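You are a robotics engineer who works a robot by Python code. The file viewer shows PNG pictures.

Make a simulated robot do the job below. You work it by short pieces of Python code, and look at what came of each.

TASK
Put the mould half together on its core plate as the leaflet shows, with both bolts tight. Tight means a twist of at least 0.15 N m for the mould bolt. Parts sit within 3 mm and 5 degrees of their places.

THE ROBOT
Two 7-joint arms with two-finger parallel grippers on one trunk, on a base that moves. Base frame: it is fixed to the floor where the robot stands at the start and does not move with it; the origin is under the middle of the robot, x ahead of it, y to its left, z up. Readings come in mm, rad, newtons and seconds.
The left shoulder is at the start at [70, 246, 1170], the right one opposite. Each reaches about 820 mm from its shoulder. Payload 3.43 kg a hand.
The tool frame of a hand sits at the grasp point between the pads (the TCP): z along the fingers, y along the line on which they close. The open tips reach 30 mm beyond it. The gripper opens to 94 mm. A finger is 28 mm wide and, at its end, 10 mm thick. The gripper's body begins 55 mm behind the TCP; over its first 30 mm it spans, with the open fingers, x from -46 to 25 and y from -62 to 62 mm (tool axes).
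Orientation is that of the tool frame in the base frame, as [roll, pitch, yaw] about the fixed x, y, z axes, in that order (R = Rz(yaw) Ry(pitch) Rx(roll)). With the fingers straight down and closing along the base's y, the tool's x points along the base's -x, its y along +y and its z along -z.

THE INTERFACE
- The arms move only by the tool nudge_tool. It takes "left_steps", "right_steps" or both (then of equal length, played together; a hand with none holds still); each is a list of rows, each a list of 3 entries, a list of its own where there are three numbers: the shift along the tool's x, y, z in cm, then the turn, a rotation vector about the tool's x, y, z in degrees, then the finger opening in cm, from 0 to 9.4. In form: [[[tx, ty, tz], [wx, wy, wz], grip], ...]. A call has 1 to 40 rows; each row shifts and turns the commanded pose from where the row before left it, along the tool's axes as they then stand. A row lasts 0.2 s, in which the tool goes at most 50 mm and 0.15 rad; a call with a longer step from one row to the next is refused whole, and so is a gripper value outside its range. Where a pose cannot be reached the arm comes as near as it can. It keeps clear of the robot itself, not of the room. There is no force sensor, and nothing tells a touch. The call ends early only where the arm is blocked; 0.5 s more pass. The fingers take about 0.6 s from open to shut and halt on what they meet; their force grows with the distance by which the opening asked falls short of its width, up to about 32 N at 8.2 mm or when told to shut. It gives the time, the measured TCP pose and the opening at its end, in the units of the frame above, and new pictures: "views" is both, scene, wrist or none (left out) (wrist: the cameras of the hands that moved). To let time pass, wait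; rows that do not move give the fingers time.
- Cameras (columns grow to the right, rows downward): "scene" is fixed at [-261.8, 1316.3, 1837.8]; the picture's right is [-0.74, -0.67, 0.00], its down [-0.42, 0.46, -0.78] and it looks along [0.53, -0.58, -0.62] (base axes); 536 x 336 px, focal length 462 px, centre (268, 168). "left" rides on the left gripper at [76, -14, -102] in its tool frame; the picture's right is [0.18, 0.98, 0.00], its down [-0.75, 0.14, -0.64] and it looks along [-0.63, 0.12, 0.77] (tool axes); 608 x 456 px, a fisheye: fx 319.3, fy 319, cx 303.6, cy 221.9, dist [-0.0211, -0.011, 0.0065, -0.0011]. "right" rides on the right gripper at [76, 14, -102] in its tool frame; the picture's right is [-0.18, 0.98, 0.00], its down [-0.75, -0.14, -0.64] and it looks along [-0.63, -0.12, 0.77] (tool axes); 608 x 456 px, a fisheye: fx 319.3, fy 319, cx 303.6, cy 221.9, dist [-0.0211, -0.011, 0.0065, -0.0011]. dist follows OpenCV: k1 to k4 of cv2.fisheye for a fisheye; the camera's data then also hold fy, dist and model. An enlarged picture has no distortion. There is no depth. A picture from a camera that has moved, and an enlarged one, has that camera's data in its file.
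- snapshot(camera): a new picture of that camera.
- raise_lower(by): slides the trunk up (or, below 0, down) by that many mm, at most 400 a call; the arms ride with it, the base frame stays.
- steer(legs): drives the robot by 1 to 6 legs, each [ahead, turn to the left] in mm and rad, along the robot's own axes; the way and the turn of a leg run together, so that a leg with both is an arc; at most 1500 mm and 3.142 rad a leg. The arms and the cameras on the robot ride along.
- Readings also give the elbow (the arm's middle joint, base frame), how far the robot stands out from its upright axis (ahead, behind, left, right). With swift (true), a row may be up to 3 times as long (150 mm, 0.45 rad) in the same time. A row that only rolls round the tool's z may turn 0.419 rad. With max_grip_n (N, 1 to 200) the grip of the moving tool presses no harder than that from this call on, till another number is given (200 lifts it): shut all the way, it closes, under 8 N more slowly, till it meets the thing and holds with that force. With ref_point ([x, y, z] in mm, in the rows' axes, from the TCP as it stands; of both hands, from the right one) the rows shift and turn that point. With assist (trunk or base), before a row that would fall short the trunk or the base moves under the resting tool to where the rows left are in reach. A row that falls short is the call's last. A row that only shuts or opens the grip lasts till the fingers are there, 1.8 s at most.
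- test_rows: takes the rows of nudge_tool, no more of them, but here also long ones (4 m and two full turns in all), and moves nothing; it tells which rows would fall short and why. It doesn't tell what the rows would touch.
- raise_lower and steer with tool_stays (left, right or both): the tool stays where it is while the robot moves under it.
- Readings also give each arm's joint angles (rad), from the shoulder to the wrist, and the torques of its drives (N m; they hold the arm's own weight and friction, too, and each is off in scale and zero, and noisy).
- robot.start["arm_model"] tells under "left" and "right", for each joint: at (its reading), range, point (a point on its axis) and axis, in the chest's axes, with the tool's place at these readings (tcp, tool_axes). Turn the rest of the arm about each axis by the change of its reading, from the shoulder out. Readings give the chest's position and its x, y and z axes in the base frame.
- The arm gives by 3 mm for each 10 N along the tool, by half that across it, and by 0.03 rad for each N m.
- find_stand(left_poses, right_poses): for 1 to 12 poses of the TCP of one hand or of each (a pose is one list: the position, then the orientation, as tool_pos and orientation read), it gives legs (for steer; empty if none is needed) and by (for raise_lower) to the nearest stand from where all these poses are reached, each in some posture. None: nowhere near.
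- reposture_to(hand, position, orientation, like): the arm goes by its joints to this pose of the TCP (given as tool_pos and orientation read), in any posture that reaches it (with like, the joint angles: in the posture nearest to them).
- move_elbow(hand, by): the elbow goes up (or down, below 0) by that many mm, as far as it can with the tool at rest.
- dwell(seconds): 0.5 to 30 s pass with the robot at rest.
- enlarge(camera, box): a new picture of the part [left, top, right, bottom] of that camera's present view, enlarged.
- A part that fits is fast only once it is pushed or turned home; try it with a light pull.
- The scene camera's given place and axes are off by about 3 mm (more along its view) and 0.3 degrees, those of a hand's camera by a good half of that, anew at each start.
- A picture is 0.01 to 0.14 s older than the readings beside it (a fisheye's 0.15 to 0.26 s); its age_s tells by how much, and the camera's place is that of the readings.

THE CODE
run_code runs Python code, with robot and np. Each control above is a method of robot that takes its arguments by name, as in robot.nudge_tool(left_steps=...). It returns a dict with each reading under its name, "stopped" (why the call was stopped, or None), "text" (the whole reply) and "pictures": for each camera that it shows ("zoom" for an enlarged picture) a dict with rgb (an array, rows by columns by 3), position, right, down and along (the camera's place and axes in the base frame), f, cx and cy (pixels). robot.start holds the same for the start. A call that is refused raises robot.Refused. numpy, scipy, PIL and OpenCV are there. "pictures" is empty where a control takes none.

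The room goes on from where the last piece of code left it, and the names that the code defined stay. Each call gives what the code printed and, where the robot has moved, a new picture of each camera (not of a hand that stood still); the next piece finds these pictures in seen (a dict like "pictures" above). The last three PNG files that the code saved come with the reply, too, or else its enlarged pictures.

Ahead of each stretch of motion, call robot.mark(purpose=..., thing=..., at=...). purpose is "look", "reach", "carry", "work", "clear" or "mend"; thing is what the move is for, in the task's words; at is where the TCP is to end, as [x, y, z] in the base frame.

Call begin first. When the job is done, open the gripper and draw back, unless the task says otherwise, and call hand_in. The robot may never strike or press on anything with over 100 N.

Request:
begin()

```text
The code runs in /workdir/runs/start0.
clock: 0.0
left_tool_pos: [382.8, 453.8, 1243.1]
left_orientation: [3.141, -0.002, -3.141]
left_width: 94.0
left_joint angles: [2.96, -0.164, -0.78, 1.698, 0.771, -1.719, -0.272]
left_joint torques: [8.96, -3.39, -1.53, -5.83, -0.02, 0.04, -0.1]
left_elbow: [142.6, 216.7, 1450.7]
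right_tool_pos: [358.5, 27.5, 1152.6]
right_orientation: [-3.141, -0.002, 3.141]
right_width: 93.8
right_joint angles: [2.15, 0.305, 1.534, 1.815, 1.524, 1.915, -2.258]
right_joint torques: [13.39, 2.23, 7.45, -4.23, -0.04, -0.07, -0.04]
right_elbow: [311.0, -303.1, 1325.6]
trunk travel left (down, up): [-750.0, 90.0]
robot x, y, heading: [-1.4, 2.2, -0.003]
stands out: [434.0, 272.0, 517.0, 357.0]
chest position: [0.4, 1.3, 1169.3]
chest axes: [[1.0, 0.0, -0.0001], [0.0, 1.0, -0.0001], [0.0001, 0.0001, 1.0]]
at 0 s; pictures: scene, right, left
```

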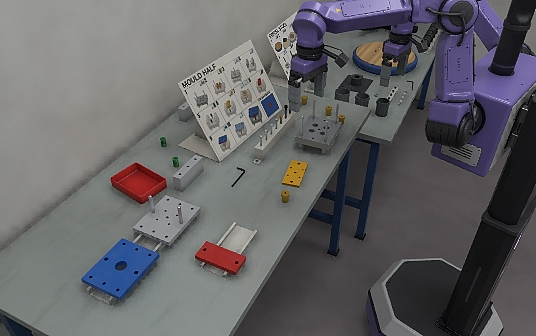

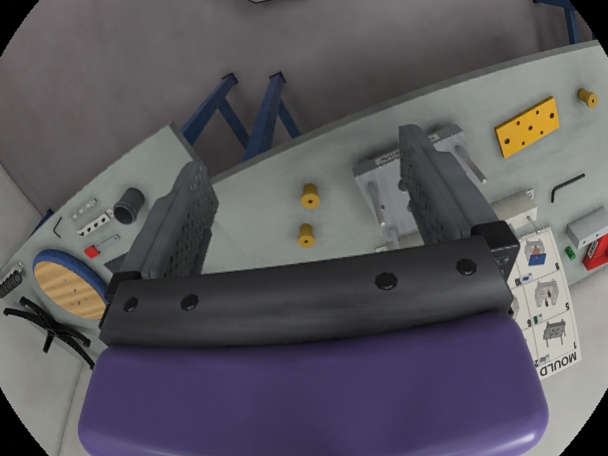

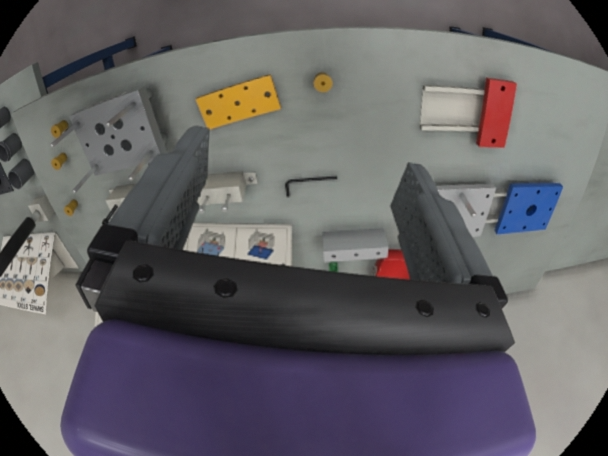

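```python
print(robot.start.keys())
for k,v in robot.start.items():
    if k not in('pictures','text'): print(k, v)
for k,v in robot.start['pictures'].items(): print(k,{a:b for a,b in v.items() if a!='rgb'})
r=robot.enlarge(camera='scene',box=[170,35,290,165])
print({a:b for a,b in r['pictures']['zoom'].items() if a!='rgb'}, r['pictures']['zoom']['rgb'].shape)
r=robot.enlarge(camera='scene',box=[240,80,360,210])
r=robot.enlarge(camera='scene',box=[70,130,270,320])
```

```text
dict_keys(['stopped', 'text', 'clock', 'left_tool_pos', 'left_orientation', 'left_width', 'left_joint angles', 'left_joint torques', 'left_elbow', 'right_tool_pos', 'right_orientation', 'right_width', 'right_joint angles', 'right_joint torques', 'right_elbow', 'trunk travel left (down, up)', 'robot x, y, heading', 'stands out', 'chest position', 'chest axes', 'pictures', 'arm_model'])
stopped None
clock 0.0
left_tool_pos [382.8, 453.8, 1243.1]
left_orientation [3.141, -0.002, -3.141]
left_width 94.0
left_joint angles [2.96, -0.164, -0.78, 1.698, 0.771, -1.719, -0.272]
left_joint torques [8.96, -3.39, -1.53, -5.83, -0.02, 0.04, -0.1]
left_elbow [142.6, 216.7, 1450.7]
right_tool_pos [358.5, 27.5, 1152.6]
right_orientation [-3.141, -0.002, 3.141]
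right_width 93.8
right_joint angles [2.15, 0.305, 1.534, 1.815, 1.524, 1.915, -2.258]
right_joint torques [13.39, 2.23, 7.45, -4.23, -0.04, -0.07, -0.04]
right_elbow [311.0, -303.1, 1325.6]
trunk travel left (down, up) [-750.0, 90.0]
robot x, y, heading [-1.4, 2.2, -0.003]
stands out [434.0, 272.0, 517.0, 357.0]
chest position [0.4, 1.3, 1169.3]
chest axes [[1.0, 0.0, -0.0001], [0.0, 1.0, -0.0001], [0.0001, 0.0001, 1.0]]
arm_model {'left': {'at': [2.96008, -0.16424, -0.77999, 1.69786, 0.77231, -1.71932, -0.27227], 'range': [[-1.15192, 2.96706], [-0.40143, 2.56563], [-2.56563, 2.56563], [0.03491, 2.51327], [-2.86234, 2.86234], [-2.86234, 2.86234], [-3.00197, 3.00197]], 'point': [[69.9, 176.9, 0.1], [69.9, 246.2, 0.1], [85.3, 231.9, 84.4], [142.8, 219.4, 280.6], [224.7, 293.0, 294.3], [382.1, 454.2, 263.0], [382.1, 454.3, 208.0]], 'axis': [[0.0, -1.0, -0.0001], [-0.9836, 0.0, 0.1804], [-0.178, 0.1636, -0.9703], [-0.6707, 0.7014, 0.2413], [-0.6917, -0.7089, 0.138], [0.2319, -0.8346, 0.4997], [-0.001, -0.0009, 1.0]], 'slides': [False, False, False, False, False, False, False], 'tcp': [382.2, 454.4, 73.0], 'tool_axes': [[-1.0, 0.0005, -0.001], [0.0005, 1.0, 0.0009], [0.001, 0.0009, -1.0]]}, 'right': {'at': [2.15042, 0.30456, 1.53467, 1.81462, 1.52385, 1.91532, -2.25846], 'range': [[-1.15192, 2.96706], [-0.40143, 2.56563], [-2.56563, 2.56563], [0.03491, 2.51327], [-2.86234, 2.86234], [-2.86234, 2.86234], [-3.00197, 3.00197]], 'point': [[69.9, -177.2, 0.1], [69.9, -246.4, 0.1], [139.2, -272.5, 45.4], [309.0, -305.0, 155.3], [341.3, -200.0, 171.8], [357.2, 26.9, 172.7], [357.1, 26.9, 117.7]], 'axis': [[0.0, -1.0, -0.0001], [0.5478, 0.0001, -0.8366], [0.7981, -0.2999, 0.5226], [-0.5385, 0.0343, 0.842], [0.0698, 0.9976, 0.004], [-0.6696, 0.5502, -0.499], [-0.001, 0.001, -1.0]], 'slides':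 [False, False, False, False, False, False, False], 'tcp': [357.0, 27.1, -17.3], 'tool_axes': [[-1.0, 0.0001, 0.001], [0.0001, 1.0, 0.001], [-0.001, 0.001, -1.0]]}}
scene {'position': array([-261.8, 1316.3, 1837.8]), 'right': array([-0.7397, -0.6729,  0.    ]), 'down': array([-0.4173,  0.4588, -0.7844]), 'along': array([ 0.5278, -0.5803, -0.6202]), 'f': 461.6, 'cx': 268.0, 'cy': 168.0, 'age_s': 0.093}
right {'position': array([ 281.2,   41.3, 1253.9]), 'right': array([1.839e-01, 9.829e-01, 9.000e-04]), 'down': array([ 0.7546, -0.1417,  0.6408]), 'along': array([ 0.63  , -0.1172, -0.7677]), 'f': 319.3, 'cx': 303.6, 'cy': 221.9, 'fy': 319.0, 'dist': array([-0.0211, -0.011 ,  0.0065, -0.0011]), 'model': 'fisheye', 'age_s': 0.238}
left {'position': array([ 306.6,  440.1, 1345.5]), 'right': array([-0.1845,  0.9828,  0.0012]), 'down': array([0.7529, 0.1406, 0.643 ]), 'along': array([ 0.6317,  0.1196, -0.7659]), 'f': 319.3, 'cx': 303.6, 'cy': 221.9, 'fy': 319.0, 'dist': array([-0.0211, -0.011 ,  0.0065, -0.0011]), 'model': 'fisheye', 'age_s': 0.191}
{'position': array([-261.8, 1316.3, 1837.8]), 'right': array([-0.7397, -0.6729,  0.    ]), 'down': array([-0.4173,  0.4588, -0.7844]), 'along': array([ 0.5278, -0.5803, -0.6202]), 'f': 1193.0, 'cx': 366.2, 'cy': 343.8, 'age_s': 0.093} (336, 536, 3)
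at 0 s; pictures: 002_zoom.png, 003_zoom.png, 004_zoom.png
```

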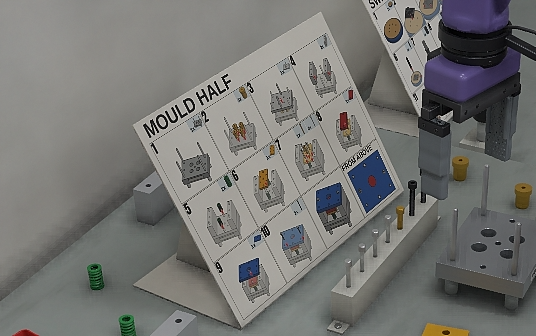

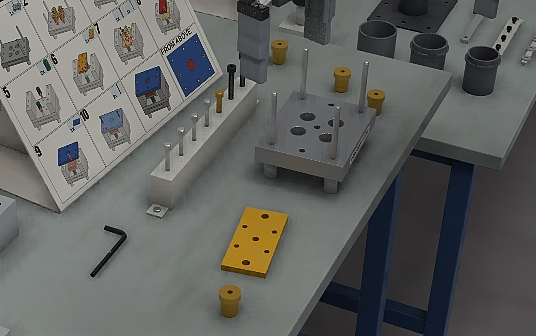

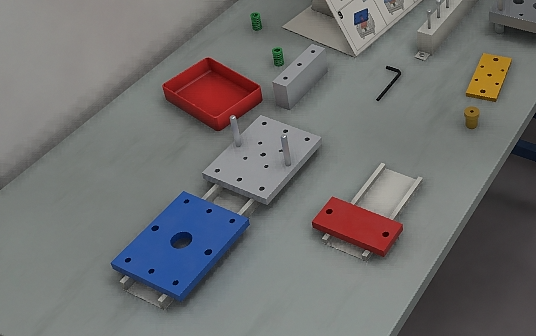

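```python
import cv2, os
from PIL import Image
def save(name,img):
    Image.fromarray(np.ascontiguousarray(img)).save(name)
def tiles(cam,box,s=6):
    # stitched sharp enlargement of the scene camera (pinhole)
    l,t,r_,b=box
    W,H=int((r_-l)*s),int((b-t)*s)
    out=np.zeros((H,W,3),np.uint8)
    tw,th=536/s,336/s
    y=t
    while y<b:
        x=l
        while x<r_:
            x0=min(x,536-tw); y0=min(y,336-th)
            z=robot.enlarge(camera=cam,box=[x0,y0,x0+tw,y0+th])['pictures']['zoom']
            k=z['f']/461.6
            # out pixel (u,v) <-> scene (l+u/s) <-> zoom
            A=np.array([[k/s,0,(l-268)*k+z['cx']],[0,k/s,(t-168)*k+z['cy']]])
            w=cv2.warpAffine(z['rgb'],A,(W,H),flags=cv2.INTER_LINEAR|cv2.WARP_INVERSE_MAP)
            m=cv2.warpAffine(np.full((336,536),255,np.uint8),A,(W,H),flags=cv2.INTER_LINEAR|cv2.WARP_INVERSE_MAP)
            out[m>250]=w[m>250]
            x+=tw-3
        y+=th-3
    return out
L=tiles('scene',[170,35,290,165])
print(L.shape)
save('leaf.png',cv2.resize(L,None,fx=1.6,fy=1.6,interpolation=cv2.INTER_CUBIC))
```

```text
(780, 720, 3)
at 0 s; pictures: leaf.png
```

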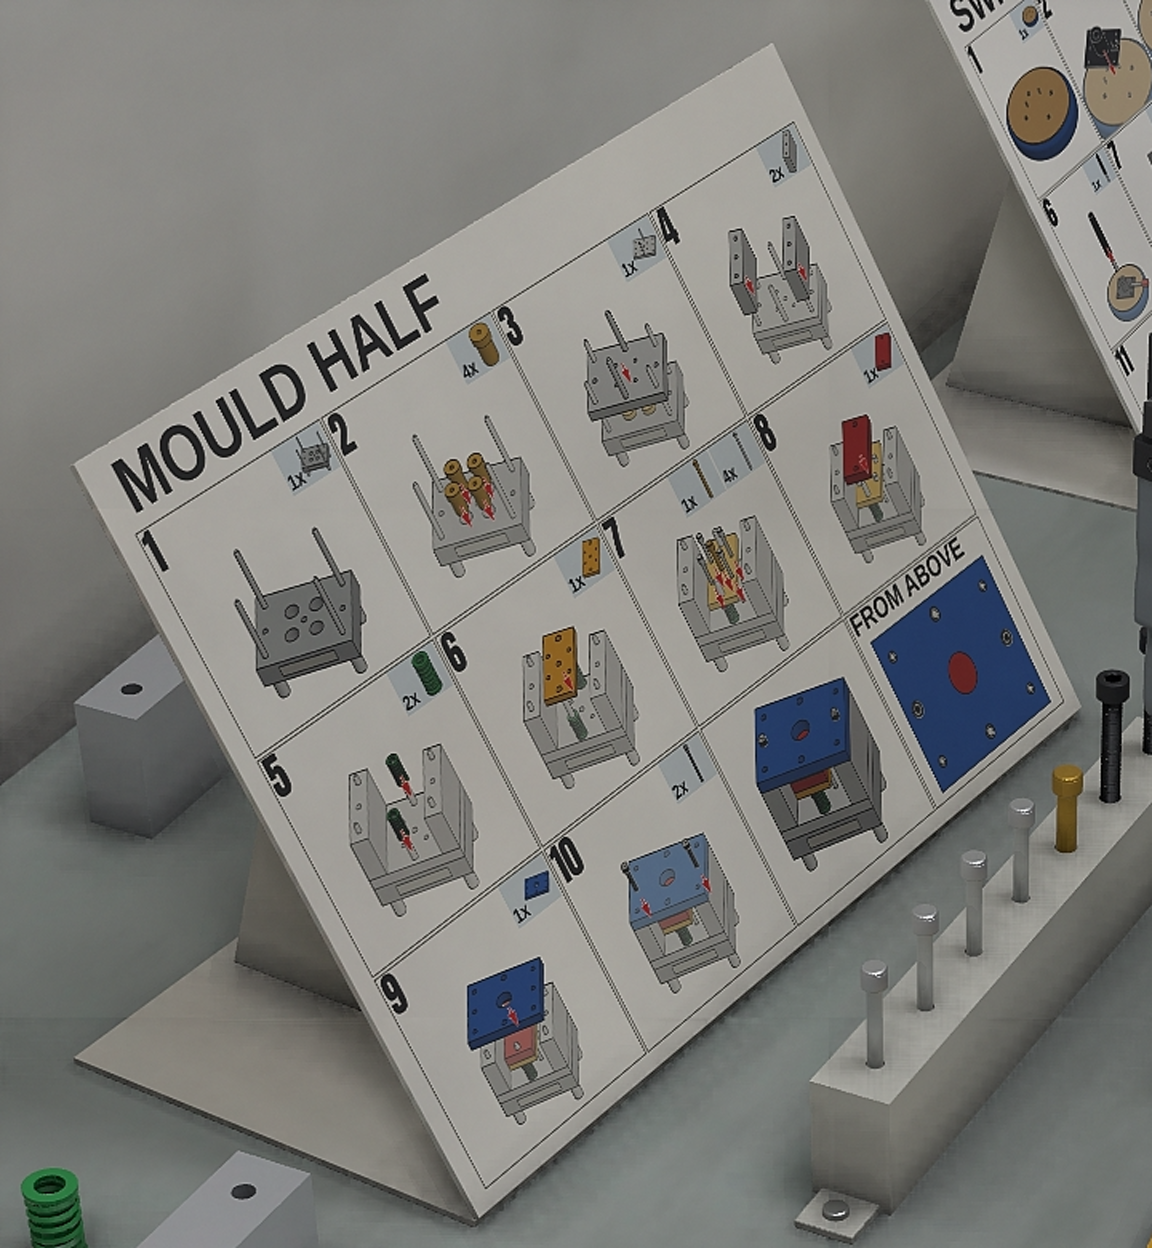

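```python
src=np.float32([[73,465],[772,43],[1082,708],[480,1218]])/1.6
H=cv2.getPerspectiveTransform(src,np.float32([[0,0],[1700,0],[1700,1300],[0,1300]]))
save('leafr.png',cv2.warpPerspective(L,H,(1700,1300),flags=cv2.INTER_CUBIC))
T1=tiles('scene',[240,85,370,215])
save('t1.png',cv2.resize(T1,None,fx=1.5,fy=1.5,interpolation=cv2.INTER_CUBIC))
T2=tiles('scene',[75,125,265,315])
save('t2.png',T2)
```

```text
at 0 s; pictures: leafr.png, t1.png, t2.png
```

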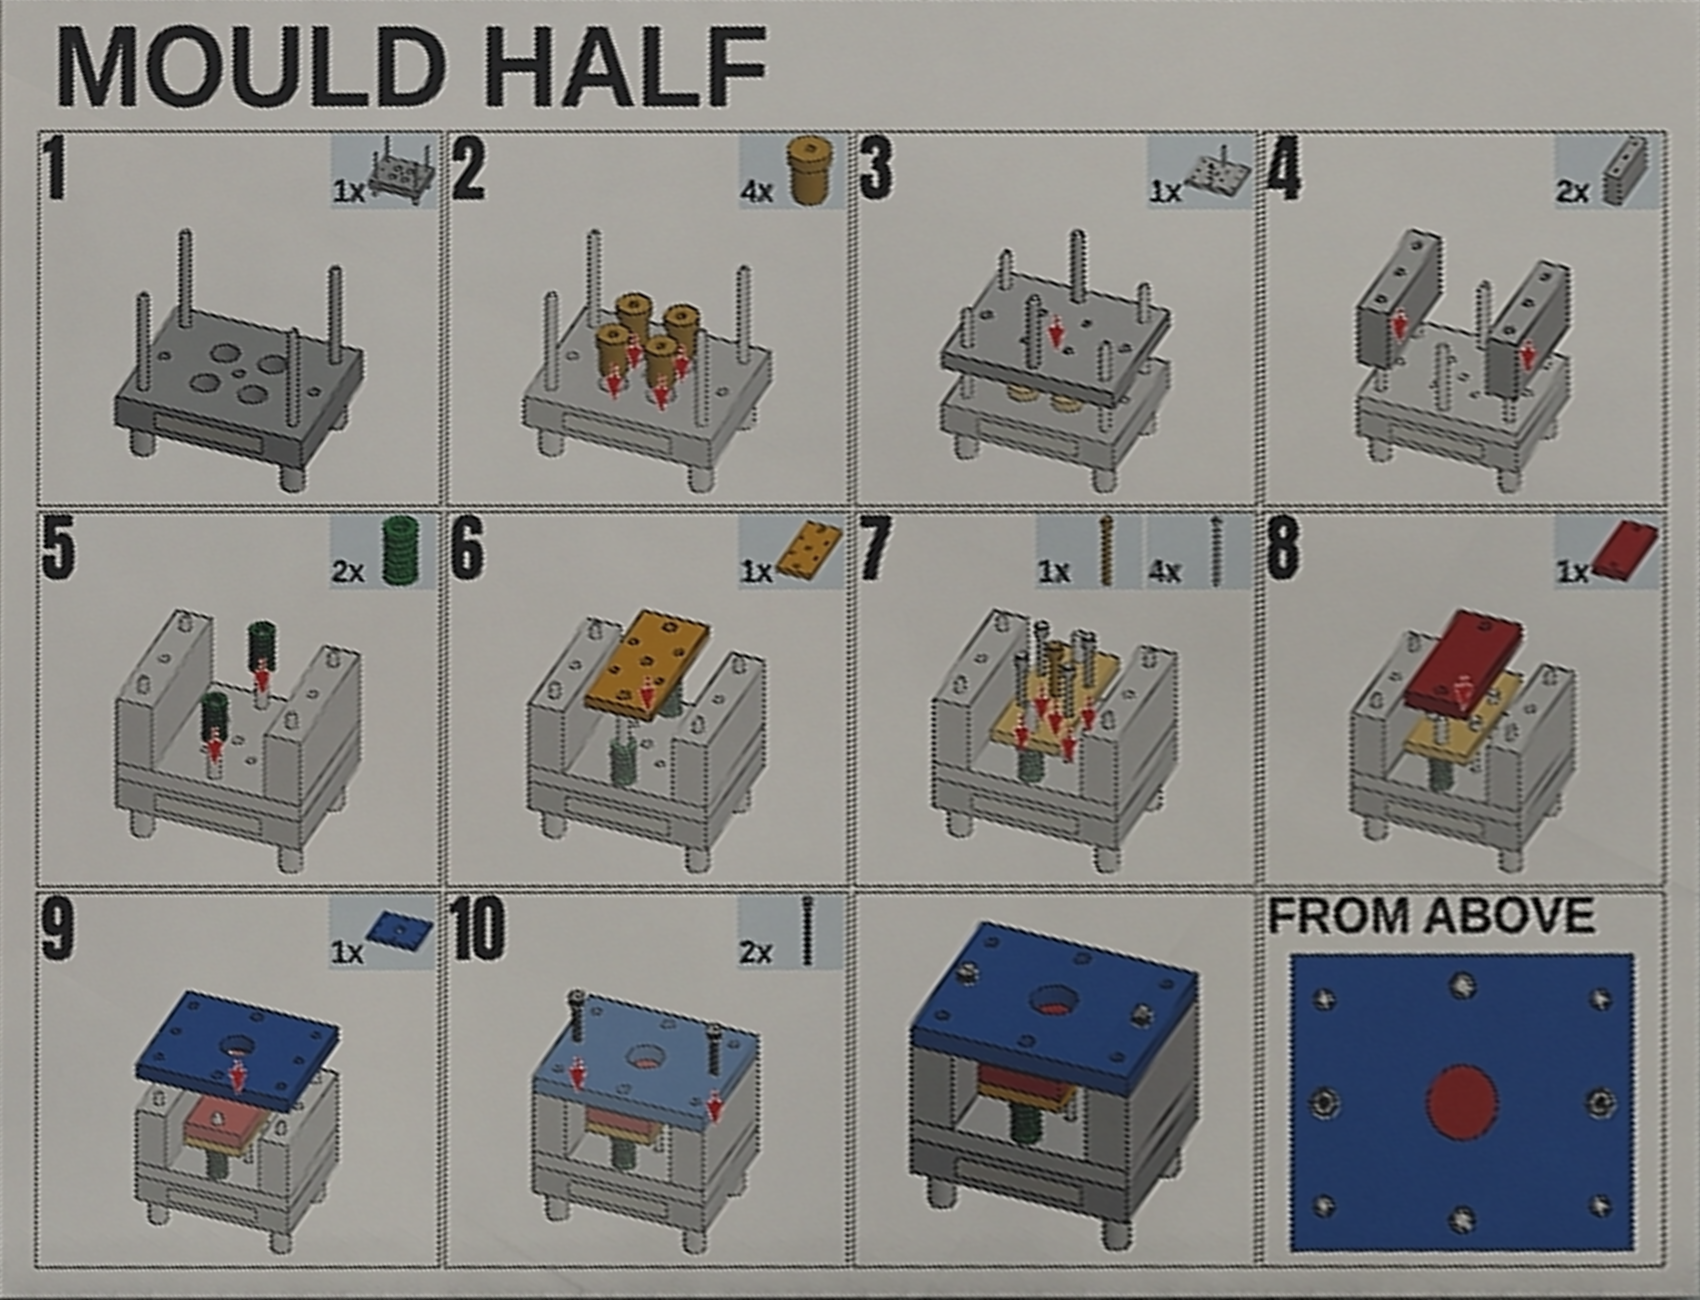

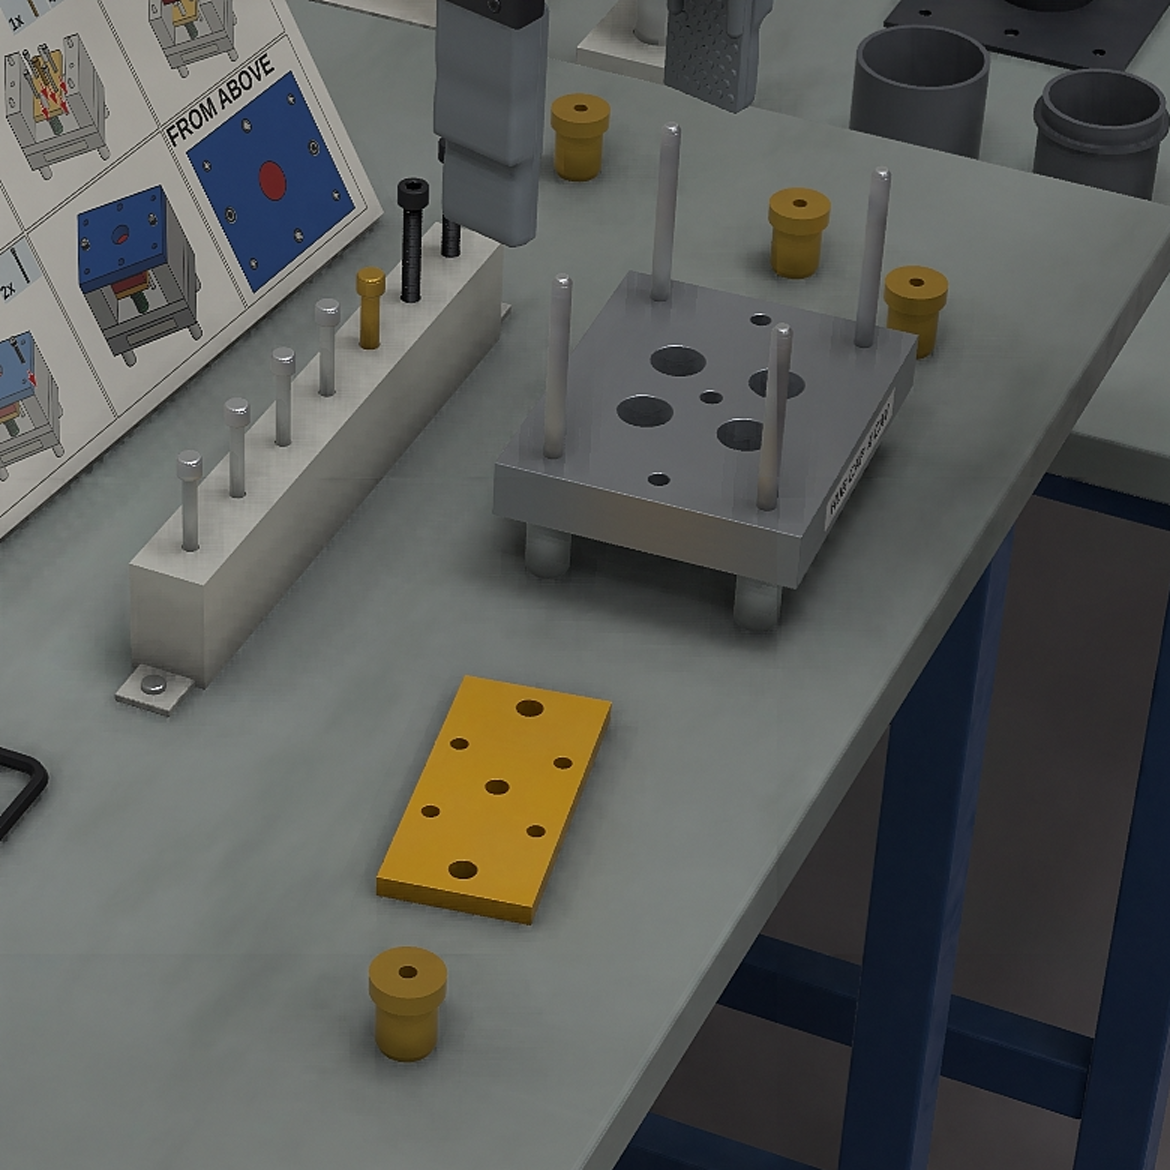

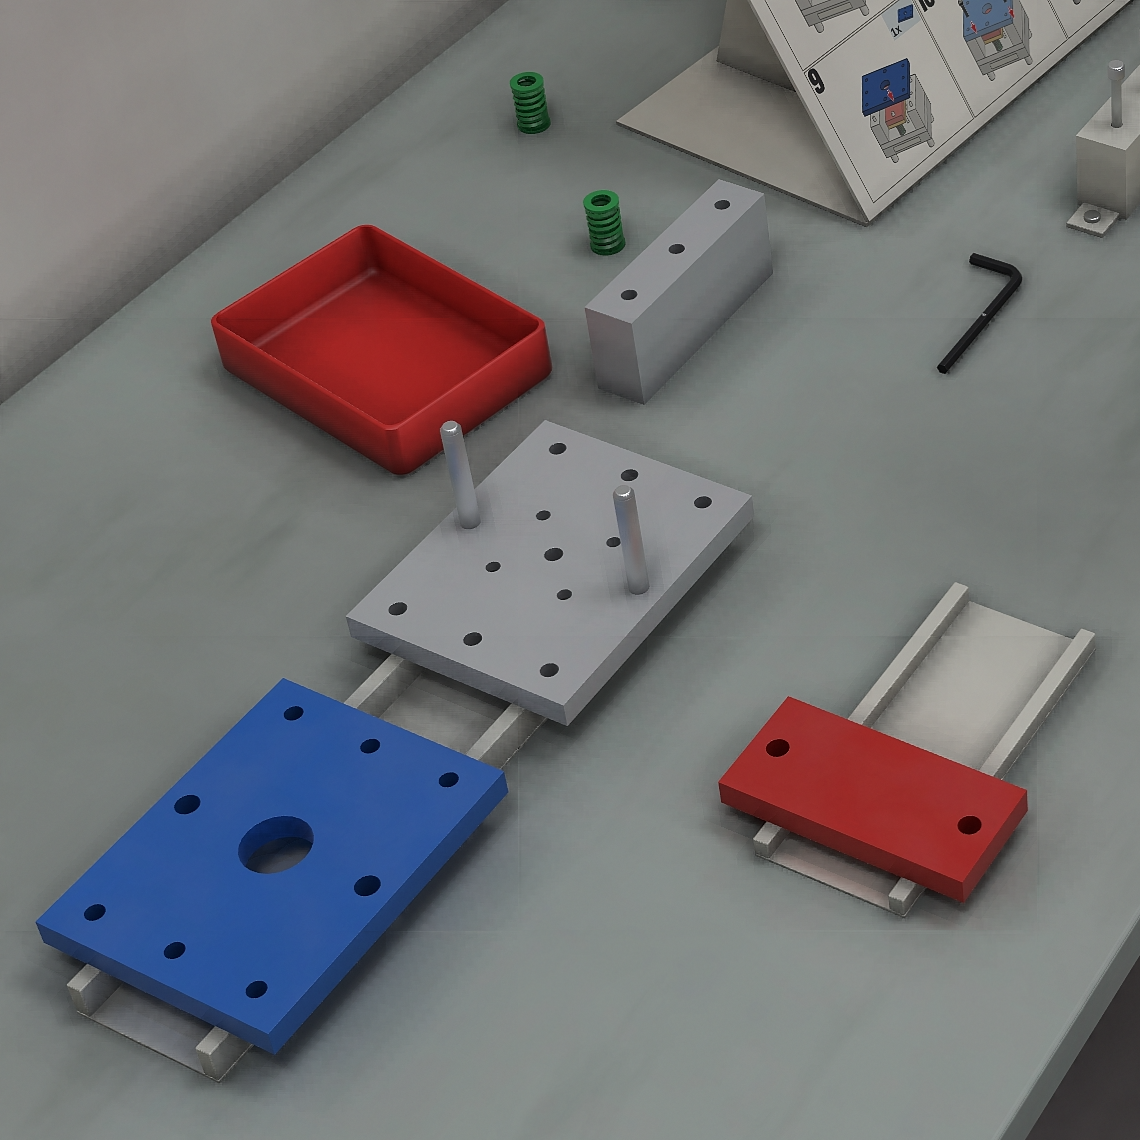

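```python
def zoom(cam,box):
    return robot.enlarge(camera=cam,box=[float(b) for b in box])['pictures']['zoom']
def meta(p): return {a:b for a,b in p.items() if a!='rgb'}
zl1=zoom('left',[40,70,200,220]); print(meta(zl1),zl1['rgb'].shape)
zr1=zoom('right',[280,110,500,275]); print(meta(zr1))
zl2=zoom('left',[180,55,380,215])
```

```text
{'position': array([ 306.6,  440.1, 1345.5]), 'right': array([-0.1845,  0.9828,  0.0012]), 'down': array([0.7529, 0.1406, 0.643 ]), 'along': array([ 0.6317,  0.1196, -0.7659]), 'f': 641.0, 'cx': 824.0, 'cy': 543.5, 'age_s': 0.191} (608, 608, 3)
{'position': array([ 281.2,   41.3, 1253.9]), 'right': array([1.839e-01, 9.829e-01, 9.000e-04]), 'down': array([ 0.7546, -0.1417,  0.6408]), 'along': array([ 0.63  , -0.1172, -0.7677]), 'f': 728.1, 'cx': 56.1, 'cy': 389.7, 'age_s': 0.238}
at 0 s; pictures: 029_zoom.png, 030_zoom.png, 031_zoom.png
```

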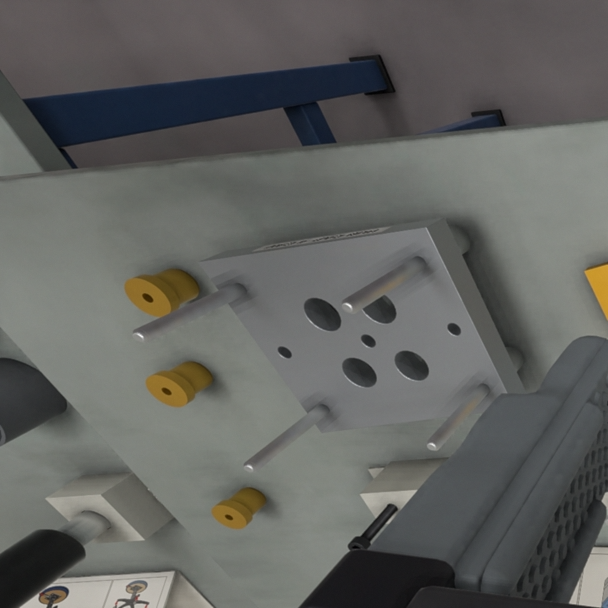

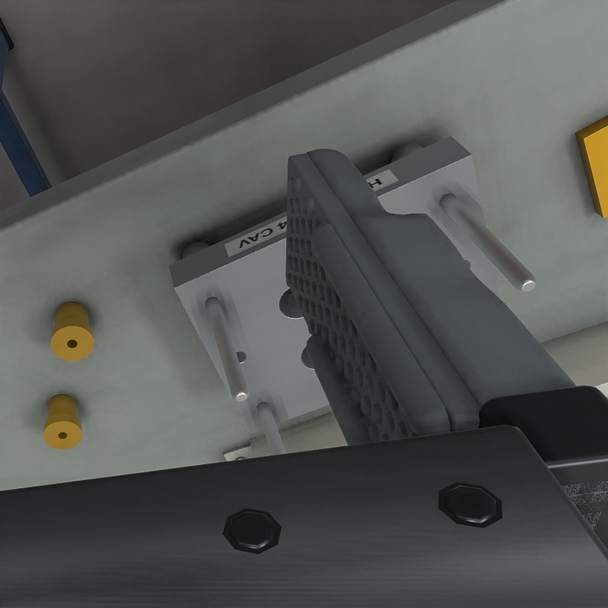

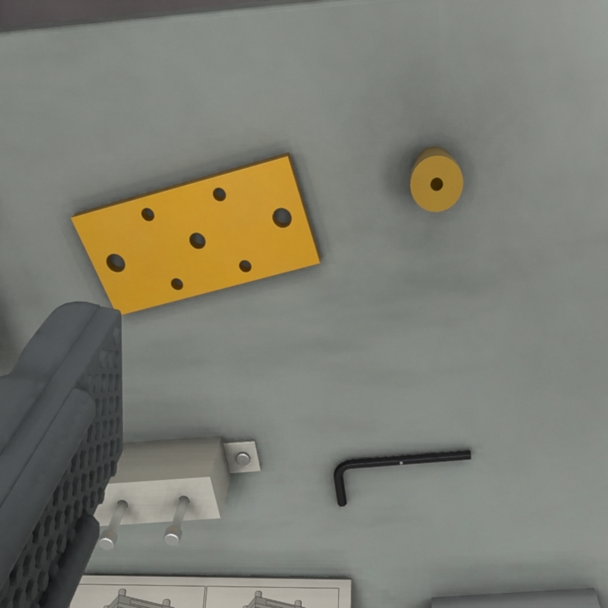

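```python
from scipy.spatial.transform import Rotation as Rot
from scipy.optimize import least_squares
np.set_printoptions(precision=2,suppress=True,linewidth=160)
SC=robot.start['pictures']['scene']
def axes(p):
    M=np.array([p['right'],p['down'],p['along']],float)
    U,_,Vt=np.linalg.svd(M); return U@Vt
def ray(p,u,v):
    x=(u-p['cx'])/p['f']; y=(v-p['cy'])/p.get('fy',p['f'])
    if p.get('model')=='fisheye':
        rd=np.hypot(x,y); th=rd; k=p['dist']
        for _ in range(20): th=rd/(1+k[0]*th**2+k[1]*th**4+k[2]*th**6+k[3]*th**8)
        d=np.array([np.sin(th)*x/max(rd,1e-9),np.sin(th)*y/max(rd,1e-9),np.cos(th)])
    else: d=np.array([x,y,1.])
    d=axes(p).T@d
    return np.array(p['position'],float),d/np.linalg.norm(d)
def proj(p,P):
    P=np.asarray(P,float); c=(P-p['position'])@axes(p).T
    if p.get('model')=='fisheye':
        r=np.hypot(c[...,0],c[...,1]); th=np.arctan2(r,c[...,2]); k=p['dist']
        rd=th*(1+k[0]*th**2+k[1]*th**4+k[2]*th**6+k[3]*th**8)
        s=rd/np.maximum(r,1e-9)
        return np.stack([p['cx']+p['f']*s*c[...,0],p['cy']+p['fy']*s*c[...,1]],-1)
    return np.stack([p['cx']+p['f']*c[...,0]/c[...,2],p['cy']+p['f']*c[...,1]/c[...,2]],-1)
def onz(p,u,v,z):
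    o,d=ray(p,u,v); return o+d*(z-o[2])/d[2]
def tri(*obs):
    A=np.zeros((3,3));b=np.zeros(3);rs=[ray(*o) for o in obs]
    for o,d in rs:
        M=np.eye(3)-np.outer(d,d);A+=M;b+=M@o
    P=np.linalg.solve(A,b)
    return P,np.array([np.linalg.norm(np.cross(P-o,d)) for o,d in rs])
def subcam(l,t,s,rgb=None):
    q=dict(meta(SC)); q['f']=SC['f']*s; q['cx']=(268-l)*s; q['cy']=(168-t)*s; q['rgb']=rgb; return q
t1=subcam(240,85,9); t2=subcam(75,125,6,T2); lf=subcam(170,35,9.6)
for n,o in dict(
 yc=[(t1,497,787),(zl2,197,240)], y1=[(t1,529,708),(zl2,115,262)], y2=[(t1,463,869),(zl2,282,217)],
 ya=[(t1,465,676),(zl2,122,314)],yb=[(t1,612,702),(zl2,71,217)],yd=[(t1,377,878),(zl2,320,263)],ye=[(t1,532,908),(zl2,288,155)],
 insL=[(t1,408,971),(zl2,436,184)],
 insA=[(t1,917,282),(zl1,148,297),(zr1,72,343)],insB=[(t1,800,203),(zl1,166,391),(zr1,62,435)],insC=[(t1,581,107),(zl1,229,517)],
 cc=[(t1,711,397),(zl1,368,341)],b1=[(t1,659,479),(zl1,454,329)],b2=[(t1,761,319),(zl1,285,352)],
 h1=[(t1,645,411),(zl1,411,365)],h2=[(t1,678,360),(zl1,360,373)],h3=[(t1,777,383),(zl1,322,314)],
 p1=[(t1,783,328),(zl1,348,307),(zr1,529,285)],p2=[(t1,882,172),(zl1,139,335),(zr1,241,396)],p3=[(t1,672,127),(zl1,249,467)],p4=[(t1,562,279),(zl1,432,446)],
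 c1=[(t1,802,537),(zl1,426,227),(zr1,472,155)],c2=[(t1,918,335),(zl1,200,261),(zr1,174,287)],
 pin1=[(t1,189,459),(zl2,173,538)],pin2=[(t1,237,405),(zl2,107,543)],
 ).items():
    print(n,*tri(*o))
```

```text
yc [479.11 367.82 870.35] [0.84 0.84]
y1 [500.41 322.6  870.24] [0.52 0.52]
y2 [457.67 413.2  871.  ] [0.97 0.97]
ya [529.12 326.8  873.4 ] [0.86 0.86]
yb [479.18 299.3  870.91] [0.85 0.85]
yd [478.67 437.03 870.04] [1.43 1.43]
ye [425.95 412.77 870.4 ] [1.08 1.08]
insL [419.27 489.75 894.74] [1.22 1.22]
insA [547.67   2.48 889.61] [2.27 1.03 2.22]
insB [624.68 -18.14 888.87] [2.01 0.63 2.37]
insC [745.56 -13.72 894.59] [0.28 0.28]
cc [538.36 164.22 916.9 ] [0.34 0.34]
b1 [518.34 223.99 917.04] [0.52 0.52]
b2 [556.34 106.99 919.01] [0.2 0.2]
h1 [551.93 189.22 916.38] [0.14 0.14]
h2 [563.62 153.3  918.24] [0.42 0.42]
h3 [523.68 139.76 918.09] [0.15 0.15]
p1 [478.17 206.7  993.19] [1.8  1.25 2.04]
p2 [517.76  86.58 992.63] [1.85 0.44 1.71]
p3 [599.41 118.05 996.64] [0.25 0.25]
p4 [560.66 237.04 996.44] [0.31 0.31]
c1 [455.75 214.44 911.96] [1.77 1.72 1.77]
c2 [504.73  66.67 911.4 ] [2.56 1.48 2.28]
pin1 [627.89 374.12 952.34] [0.62 0.62]
pin2 [638.75 335.38 952.73] [0.56 0.56]
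at 0 s; pictures: none, as the robot has not moved
```

```python
zl3=zoom('left',[410,60,580,250])
zl4=zoom('left',[260,190,430,300])
zr2=zoom('right',[460,170,608,390])
```

```text
at 0 s; pictures: 032_zoom.png, 033_zoom.png, 034_zoom.png
```

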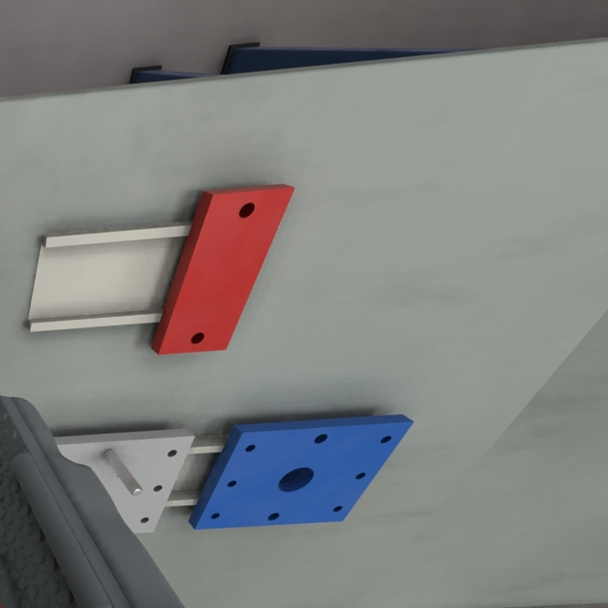

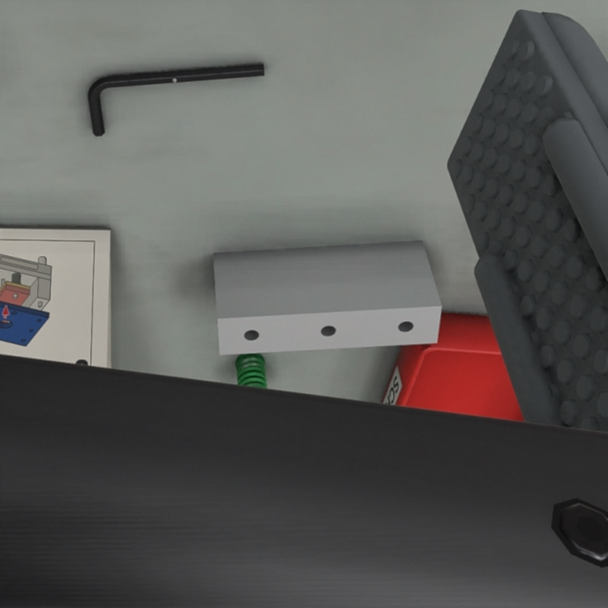

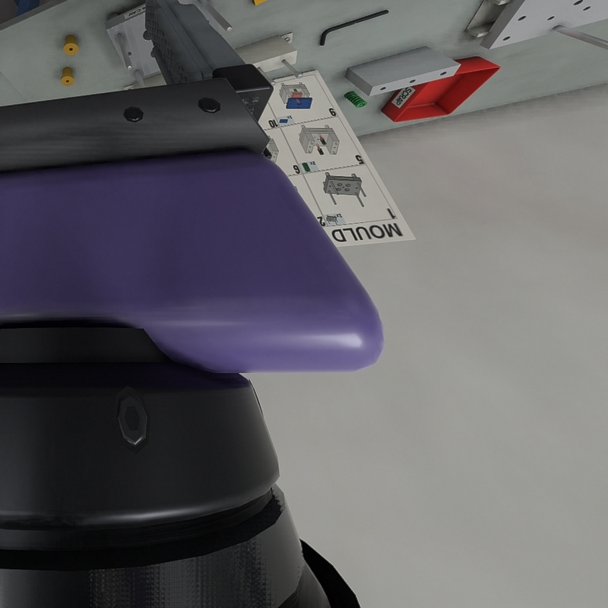

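```python
for n,o in dict(
 r1=[(t2,969,824),(zl3,246,209)], r2=[(t2,777,747),(zl3,197,338)],
 ra=[(t2,1027,791),(zl3,211,194)],rb=[(t2,963,879),(zl3,295,187)],rc=[(t2,719,783),(zl3,227,349)],rd=[(t2,789,697),(zl3,159,354)],
 bc=[(t2,276,844),(zl3,295,480)],ba=[(t2,504,772),(zl3,241,431)],bb=[(t2,271,1034),(zl3,413,421)],bcc=[(t2,36,922),(zl3,343,521)],bd=[(t2,283,678),(zl3,195,529)],
 bh1=[(t2,448,779),(zl3,249,448)],bh2=[(t2,369,745),(zl3,231,483)],bh3=[(t2,293,712),(zl3,215,516)],bh4=[(t2,256,989),(zl3,386,439)],bh5=[(t2,174,950),(zl3,360,475)],bh6=[(t2,94,912),(zl3,337,508)],bh7=[(t2,367,885),(zl3,320,439)],bh8=[(t2,187,803),(zl3,274,516)],
 g1=[(t2,549,669),(zl3,172,453)],g2=[(t2,472,638),(zl3,157,488)],g3=[(t2,397,608),(zl3,145,520)],gp=[(t2,624,492),(zl3,137,491)],gc=[(t2,565,708),(zl3,195,435)],
 s1=[(t2,722,204),(zl4,251,335)],s2=[(t2,676,248),(zl4,328,330)],s3=[(t2,628,294),(zl4,405,326)],
 sa=[(t2,764,194),(zl4,218,319)],sb=[(t2,719,179),(zl4,220,355)],sc=[(t2,585,306),(zl4,437,342)],sd=[(t2,631,321),(zl4,441,305)],se=[(t2,643,402),(zl4,422,241)],sf=[(t2,773,272),(zl4,214,254)],
 k1=[(t2,943,369),(zl4,264,69)],k2=[(t2,972,258),(zl4,99,134)],
 lfc=[(t2,873,219),(zl4,110,230)],
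 rail=[(t2,1085,630),(zl3,45,237)],
 ).items():
    print(n,*tri(*o))
print('spr',onz(t2,602,201,862+35),onz(t2,608,245,862),onz(t2,527,82,862+35),onz(t2,534,124,862))
for uv in [(131,689),(75,707),(140,718)]: print('spB',onz(lf,*uv,921))
print(onz(lf,153,838,862),onz(lf,90,824,862))
print('leaf',[onz(lf,*uv,862) for uv in [(480,1218),(1082,712),(74,1061),(236,940)]])
T3=tiles('scene',[150,85,230,160]); save('t3.png',cv2.resize(T3,None,fx=2,fy=2,interpolation=cv2.INTER_CUBIC))
```

```text
r1 [340.18 779.95 887.23] [1.42 1.42]
r2 [436.8  806.85 887.33] [1.85 1.85]
ra [335.82 748.57 885.77] [1.83 1.83]
rb [320.22 803.87 888.47] [1.94 1.94]
rc [440.47 838.48 887.49] [2.33 2.33]
rd [455.8  782.91 887.51] [2.13 2.13]
bc [551.29 993.71 895.22] [2.83 2.83]
ba [510.88 901.72 893.8 ] [1.72 1.72]
bb [ 469.22 1051.26  894.94] [3.14 3.14]
bcc [ 590.37 1085.73  895.66] [3.17 3.17]
bd [631.58 935.87 895.5 ] [2.36 2.36]
bh1 [525.85 921.3  894.78] [2.23 2.23]
bh2 [568.05 933.13 894.84] [1.91 1.91]
bh3 [610.27 944.89 895.66] [2.46 2.46]
bh4 [ 491.53 1042.94  895.59] [2.56 2.56]
bh5 [ 534.11 1054.55  895.04] [2.41 2.41]
bh6 [ 576.65 1066.35  894.97] [2.48 2.48]
bh7 [503.16 980.47 895.34] [2.73 2.73]
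bh8 [ 598.53 1007.15  896.04] [2.3 2.3]
g1 [544.83 850.17 895.59] [2.04 2.04]
g2 [587.71 861.79 895.07] [2.02 2.02]
g3 [629.58 874.01 895.78] [2.23 2.23]
gp [555.19 787.8  957.4 ] [1.76 1.76]
gc [521.71 859.82 894.57] [2.63 2.63]
s1 [732.87 580.28 917.5 ] [1.43 1.43]
s2 [721.08 622.73 917.43] [1.26 1.26]
s3 [709.81 665.07 917.25] [1.42 1.42]
sa [723.11 558.56 917.55] [1.76 1.76]
sb [751.74 566.38 917.85] [1.73 1.73]
sc [717.95 687.17 918.15] [1.57 1.57]
sd [689.82 679.   918.04] [1.07 1.07]
se [690.11 679.41 862.47] [1.53 1.53]
sf [722.71 558.76 862.69] [1.81 1.81]
k1 [589.14 554.94 864.7 ] [1.53 1.53]
k2 [646.43 476.2  864.62] [1.55 1.55]
lfc [709.89 492.93 869.42] [1.61 1.61]
rail [390.97 649.31 871.95] [1.11 1.11]
spr [804.93 608.22 897.  ] [809.22 605.95 862.  ] [930.59 563.92 897.  ] [935.94 560.68 862.  ]
spB [1014.17  395.92  921.  ]
spB [1019.85  419.87  921.  ]
spB [994.16 407.86 921.  ]
[998.41 406.05 862.  ] [1025.58  416.54  862.  ]
leaf [array([714.78, 489.96, 862.  ]), array([783.81,  77.96, 862.  ]), array([899.84, 526.61, 862.  ]), array([916.98, 431.82, 862.  ])]
at 0 s; pictures: t3.png
```

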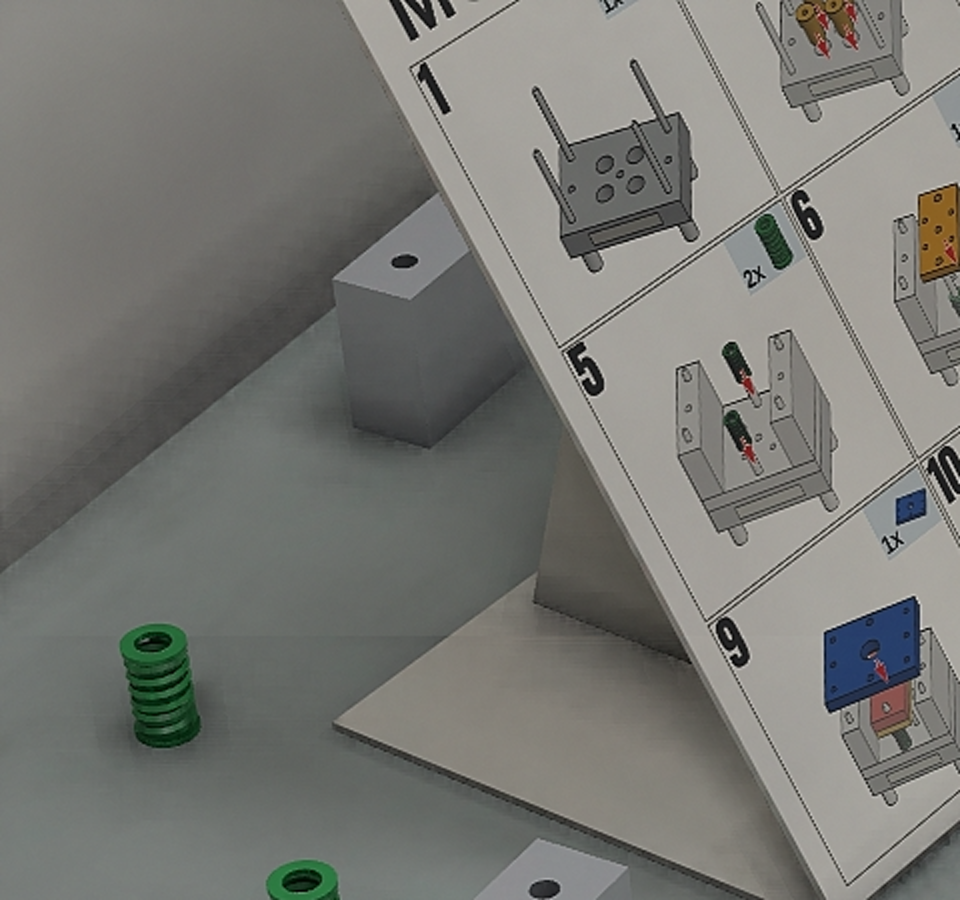

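```python
T4=tiles('scene',[280,0,536,336],s=4); save('t4.png',T4); t4=subcam(280,0,4,T4)
T5=tiles('scene',[0,0,300,336],s=3); save('t5.png',T5); t5=subcam(0,0,3,T5)
```

```text
at 0 s; pictures: t4.png, t5.png
```

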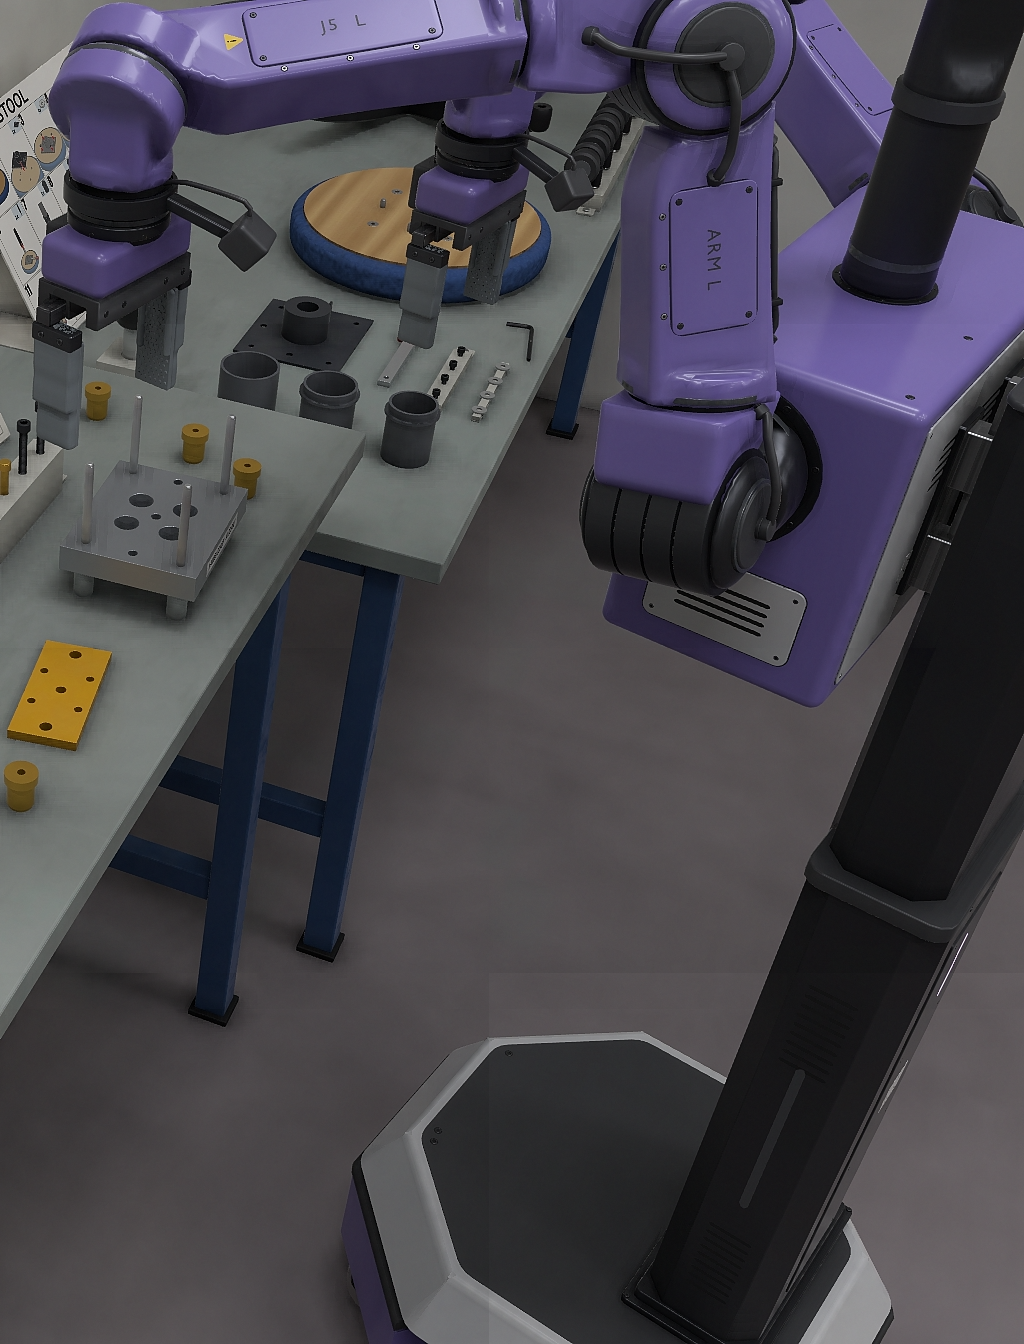

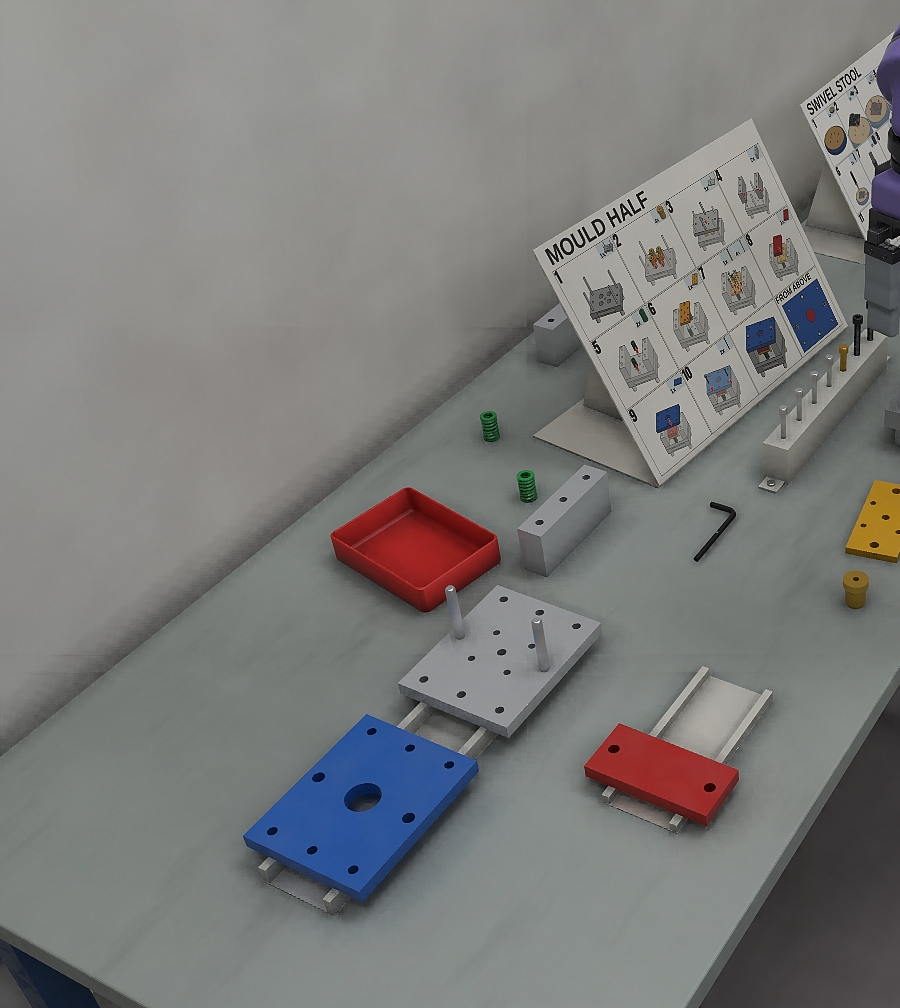

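```python
ZT=862
print('front',onz(t5,686,1005,ZT),onz(t5,898,668,ZT),onz(t4,364,435,ZT))
print('back',onz(t5,0,755,ZT),onz(t5,533,334,ZT))
print('left end',onz(t5,0,925,ZT),onz(t5,150,1003,ZT))
print('right end',onz(t4,120,379,ZT))
print('leg',onz(t4,214,1010,0),onz(t4,321,946,0))
print('t2 corner',onz(t4,440,561,820))
def onplane(p,u,v,P0,n):
    o,d=ray(p,u,v); n=np.array(n,float); return o+d*((np.array(P0)-o)@n)/(d@n)
print('trunk',[onplane(t4,*uv,[0,135,0],[0,1,0]) for uv in [(606,618),(815,706),(922,422)]])
print('trunk',[onplane(t4,*uv,[0,170,0],[0,1,0]) for uv in [(606,618),(815,706),(922,422)]])
print('base',[onz(t4,*uv,250) for uv in [(355,1165),(460,1050),(640,1033),(890,1310),(395,1335)]])
print('column',[onplane(t4,*uv,[0,70,0],[0,1,0]) for uv in [(650,1290),(812,870),(890,600)]])
a=onz(lf,480,1218,864);b=onz(lf,1082,710,864);e=(b-a)/np.linalg.norm(b-a);print(a,b,e,np.linalg.norm(b-a))
print('leaf top',onplane(lf,73,465,a,e),onplane(lf,772,43,b,e))
print(tri((lf,73,465),(zr2,414,239)))
for uv in [(75,707),(140,718),(131,689),(160,636),(190,677)]: print('spB',onz(lf,*uv,917.5))
```

```text
front [213.01 930.99 862.  ] [324.13 534.11 862.  ] [ 520.19 -166.25  862.  ]
back [ 866.67 1180.05  862.  ] [1086.35  375.87  862.  ]
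left end [ 681.9  1259.33  862.  ] [ 523.71 1211.28  862.  ]
right end [775.05 -89.75 862.  ]
leg [ 571.83 -107.57    0.  ] [ 531.74 -297.09    0.  ]
t2 corner [372.99 -79.19 820.  ]
trunk [array([132.92, 135.  , 989.82]), array([-29.37, 135.  , 991.94]), array([ -29.65,  135.  , 1228.11])]
trunk [array([ 121.22,  170.  , 1014.94]), array([ -36.26,  170.  , 1017.  ]), array([ -36.53,  170.  , 1246.18])]
base [array([226.11, 159.13, 250.  ]), array([223.95, -49.2 , 250.  ]), array([  88.35, -205.26,  250.  ]), array([-247.86,  -44.04,  250.  ]), array([ 91.18, 300.5 , 250.  ])]
column [array([-63.26,  70.  , 222.47]), array([-57.36,  70.  , 798.35]), array([ -38.66,   70.  , 1056.06])]
[712.78 491.66 864.  ] [782.73  79.27 864.  ] [ 0.17 -0.99 -0.  ] 418.27731591753866
leaf top [ 862.5   517.05 1122.67] [ 931.85  104.56 1124.31]
(array([ 864.82,  515.33, 1119.5 ]), array([1.49, 1.49]))
spB [1024.74  416.45  917.5 ]
spB [998.95 404.39 917.5 ]
spB [1019.04  392.41  917.5 ]
spB [1043.02  357.34  917.5 ]
spB [1008.72  370.33  917.5 ]
at 0 s; pictures: none, as the robot has not moved
```

```python
T6=tiles('scene',[280,30,360,120]); save('t6.png',cv2.resize(T6,None,fx=2,fy=2,interpolation=cv2.INTER_CUBIC)); t6=subcam(280,30,12)
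za=zoom('left',[90,100,250,270]); zb=zoom('left',[370,140,520,310])
save('fing.png',np.hstack([za['rgb'],zb['rgb']]))
import inspect
print([m for m in dir(robot) if not m.startswith('_')])
r=robot.test_rows(left_steps=[[[0,0,10],[0,0,0],9.4]]); print(r)
```

```text
['Refused', 'start']
{'stopped': None, 'text': 'every row is in reach', 'every row is in reach': '', 'pictures': {}}
at 0 s; pictures: scene, t6.png, fing.png
```

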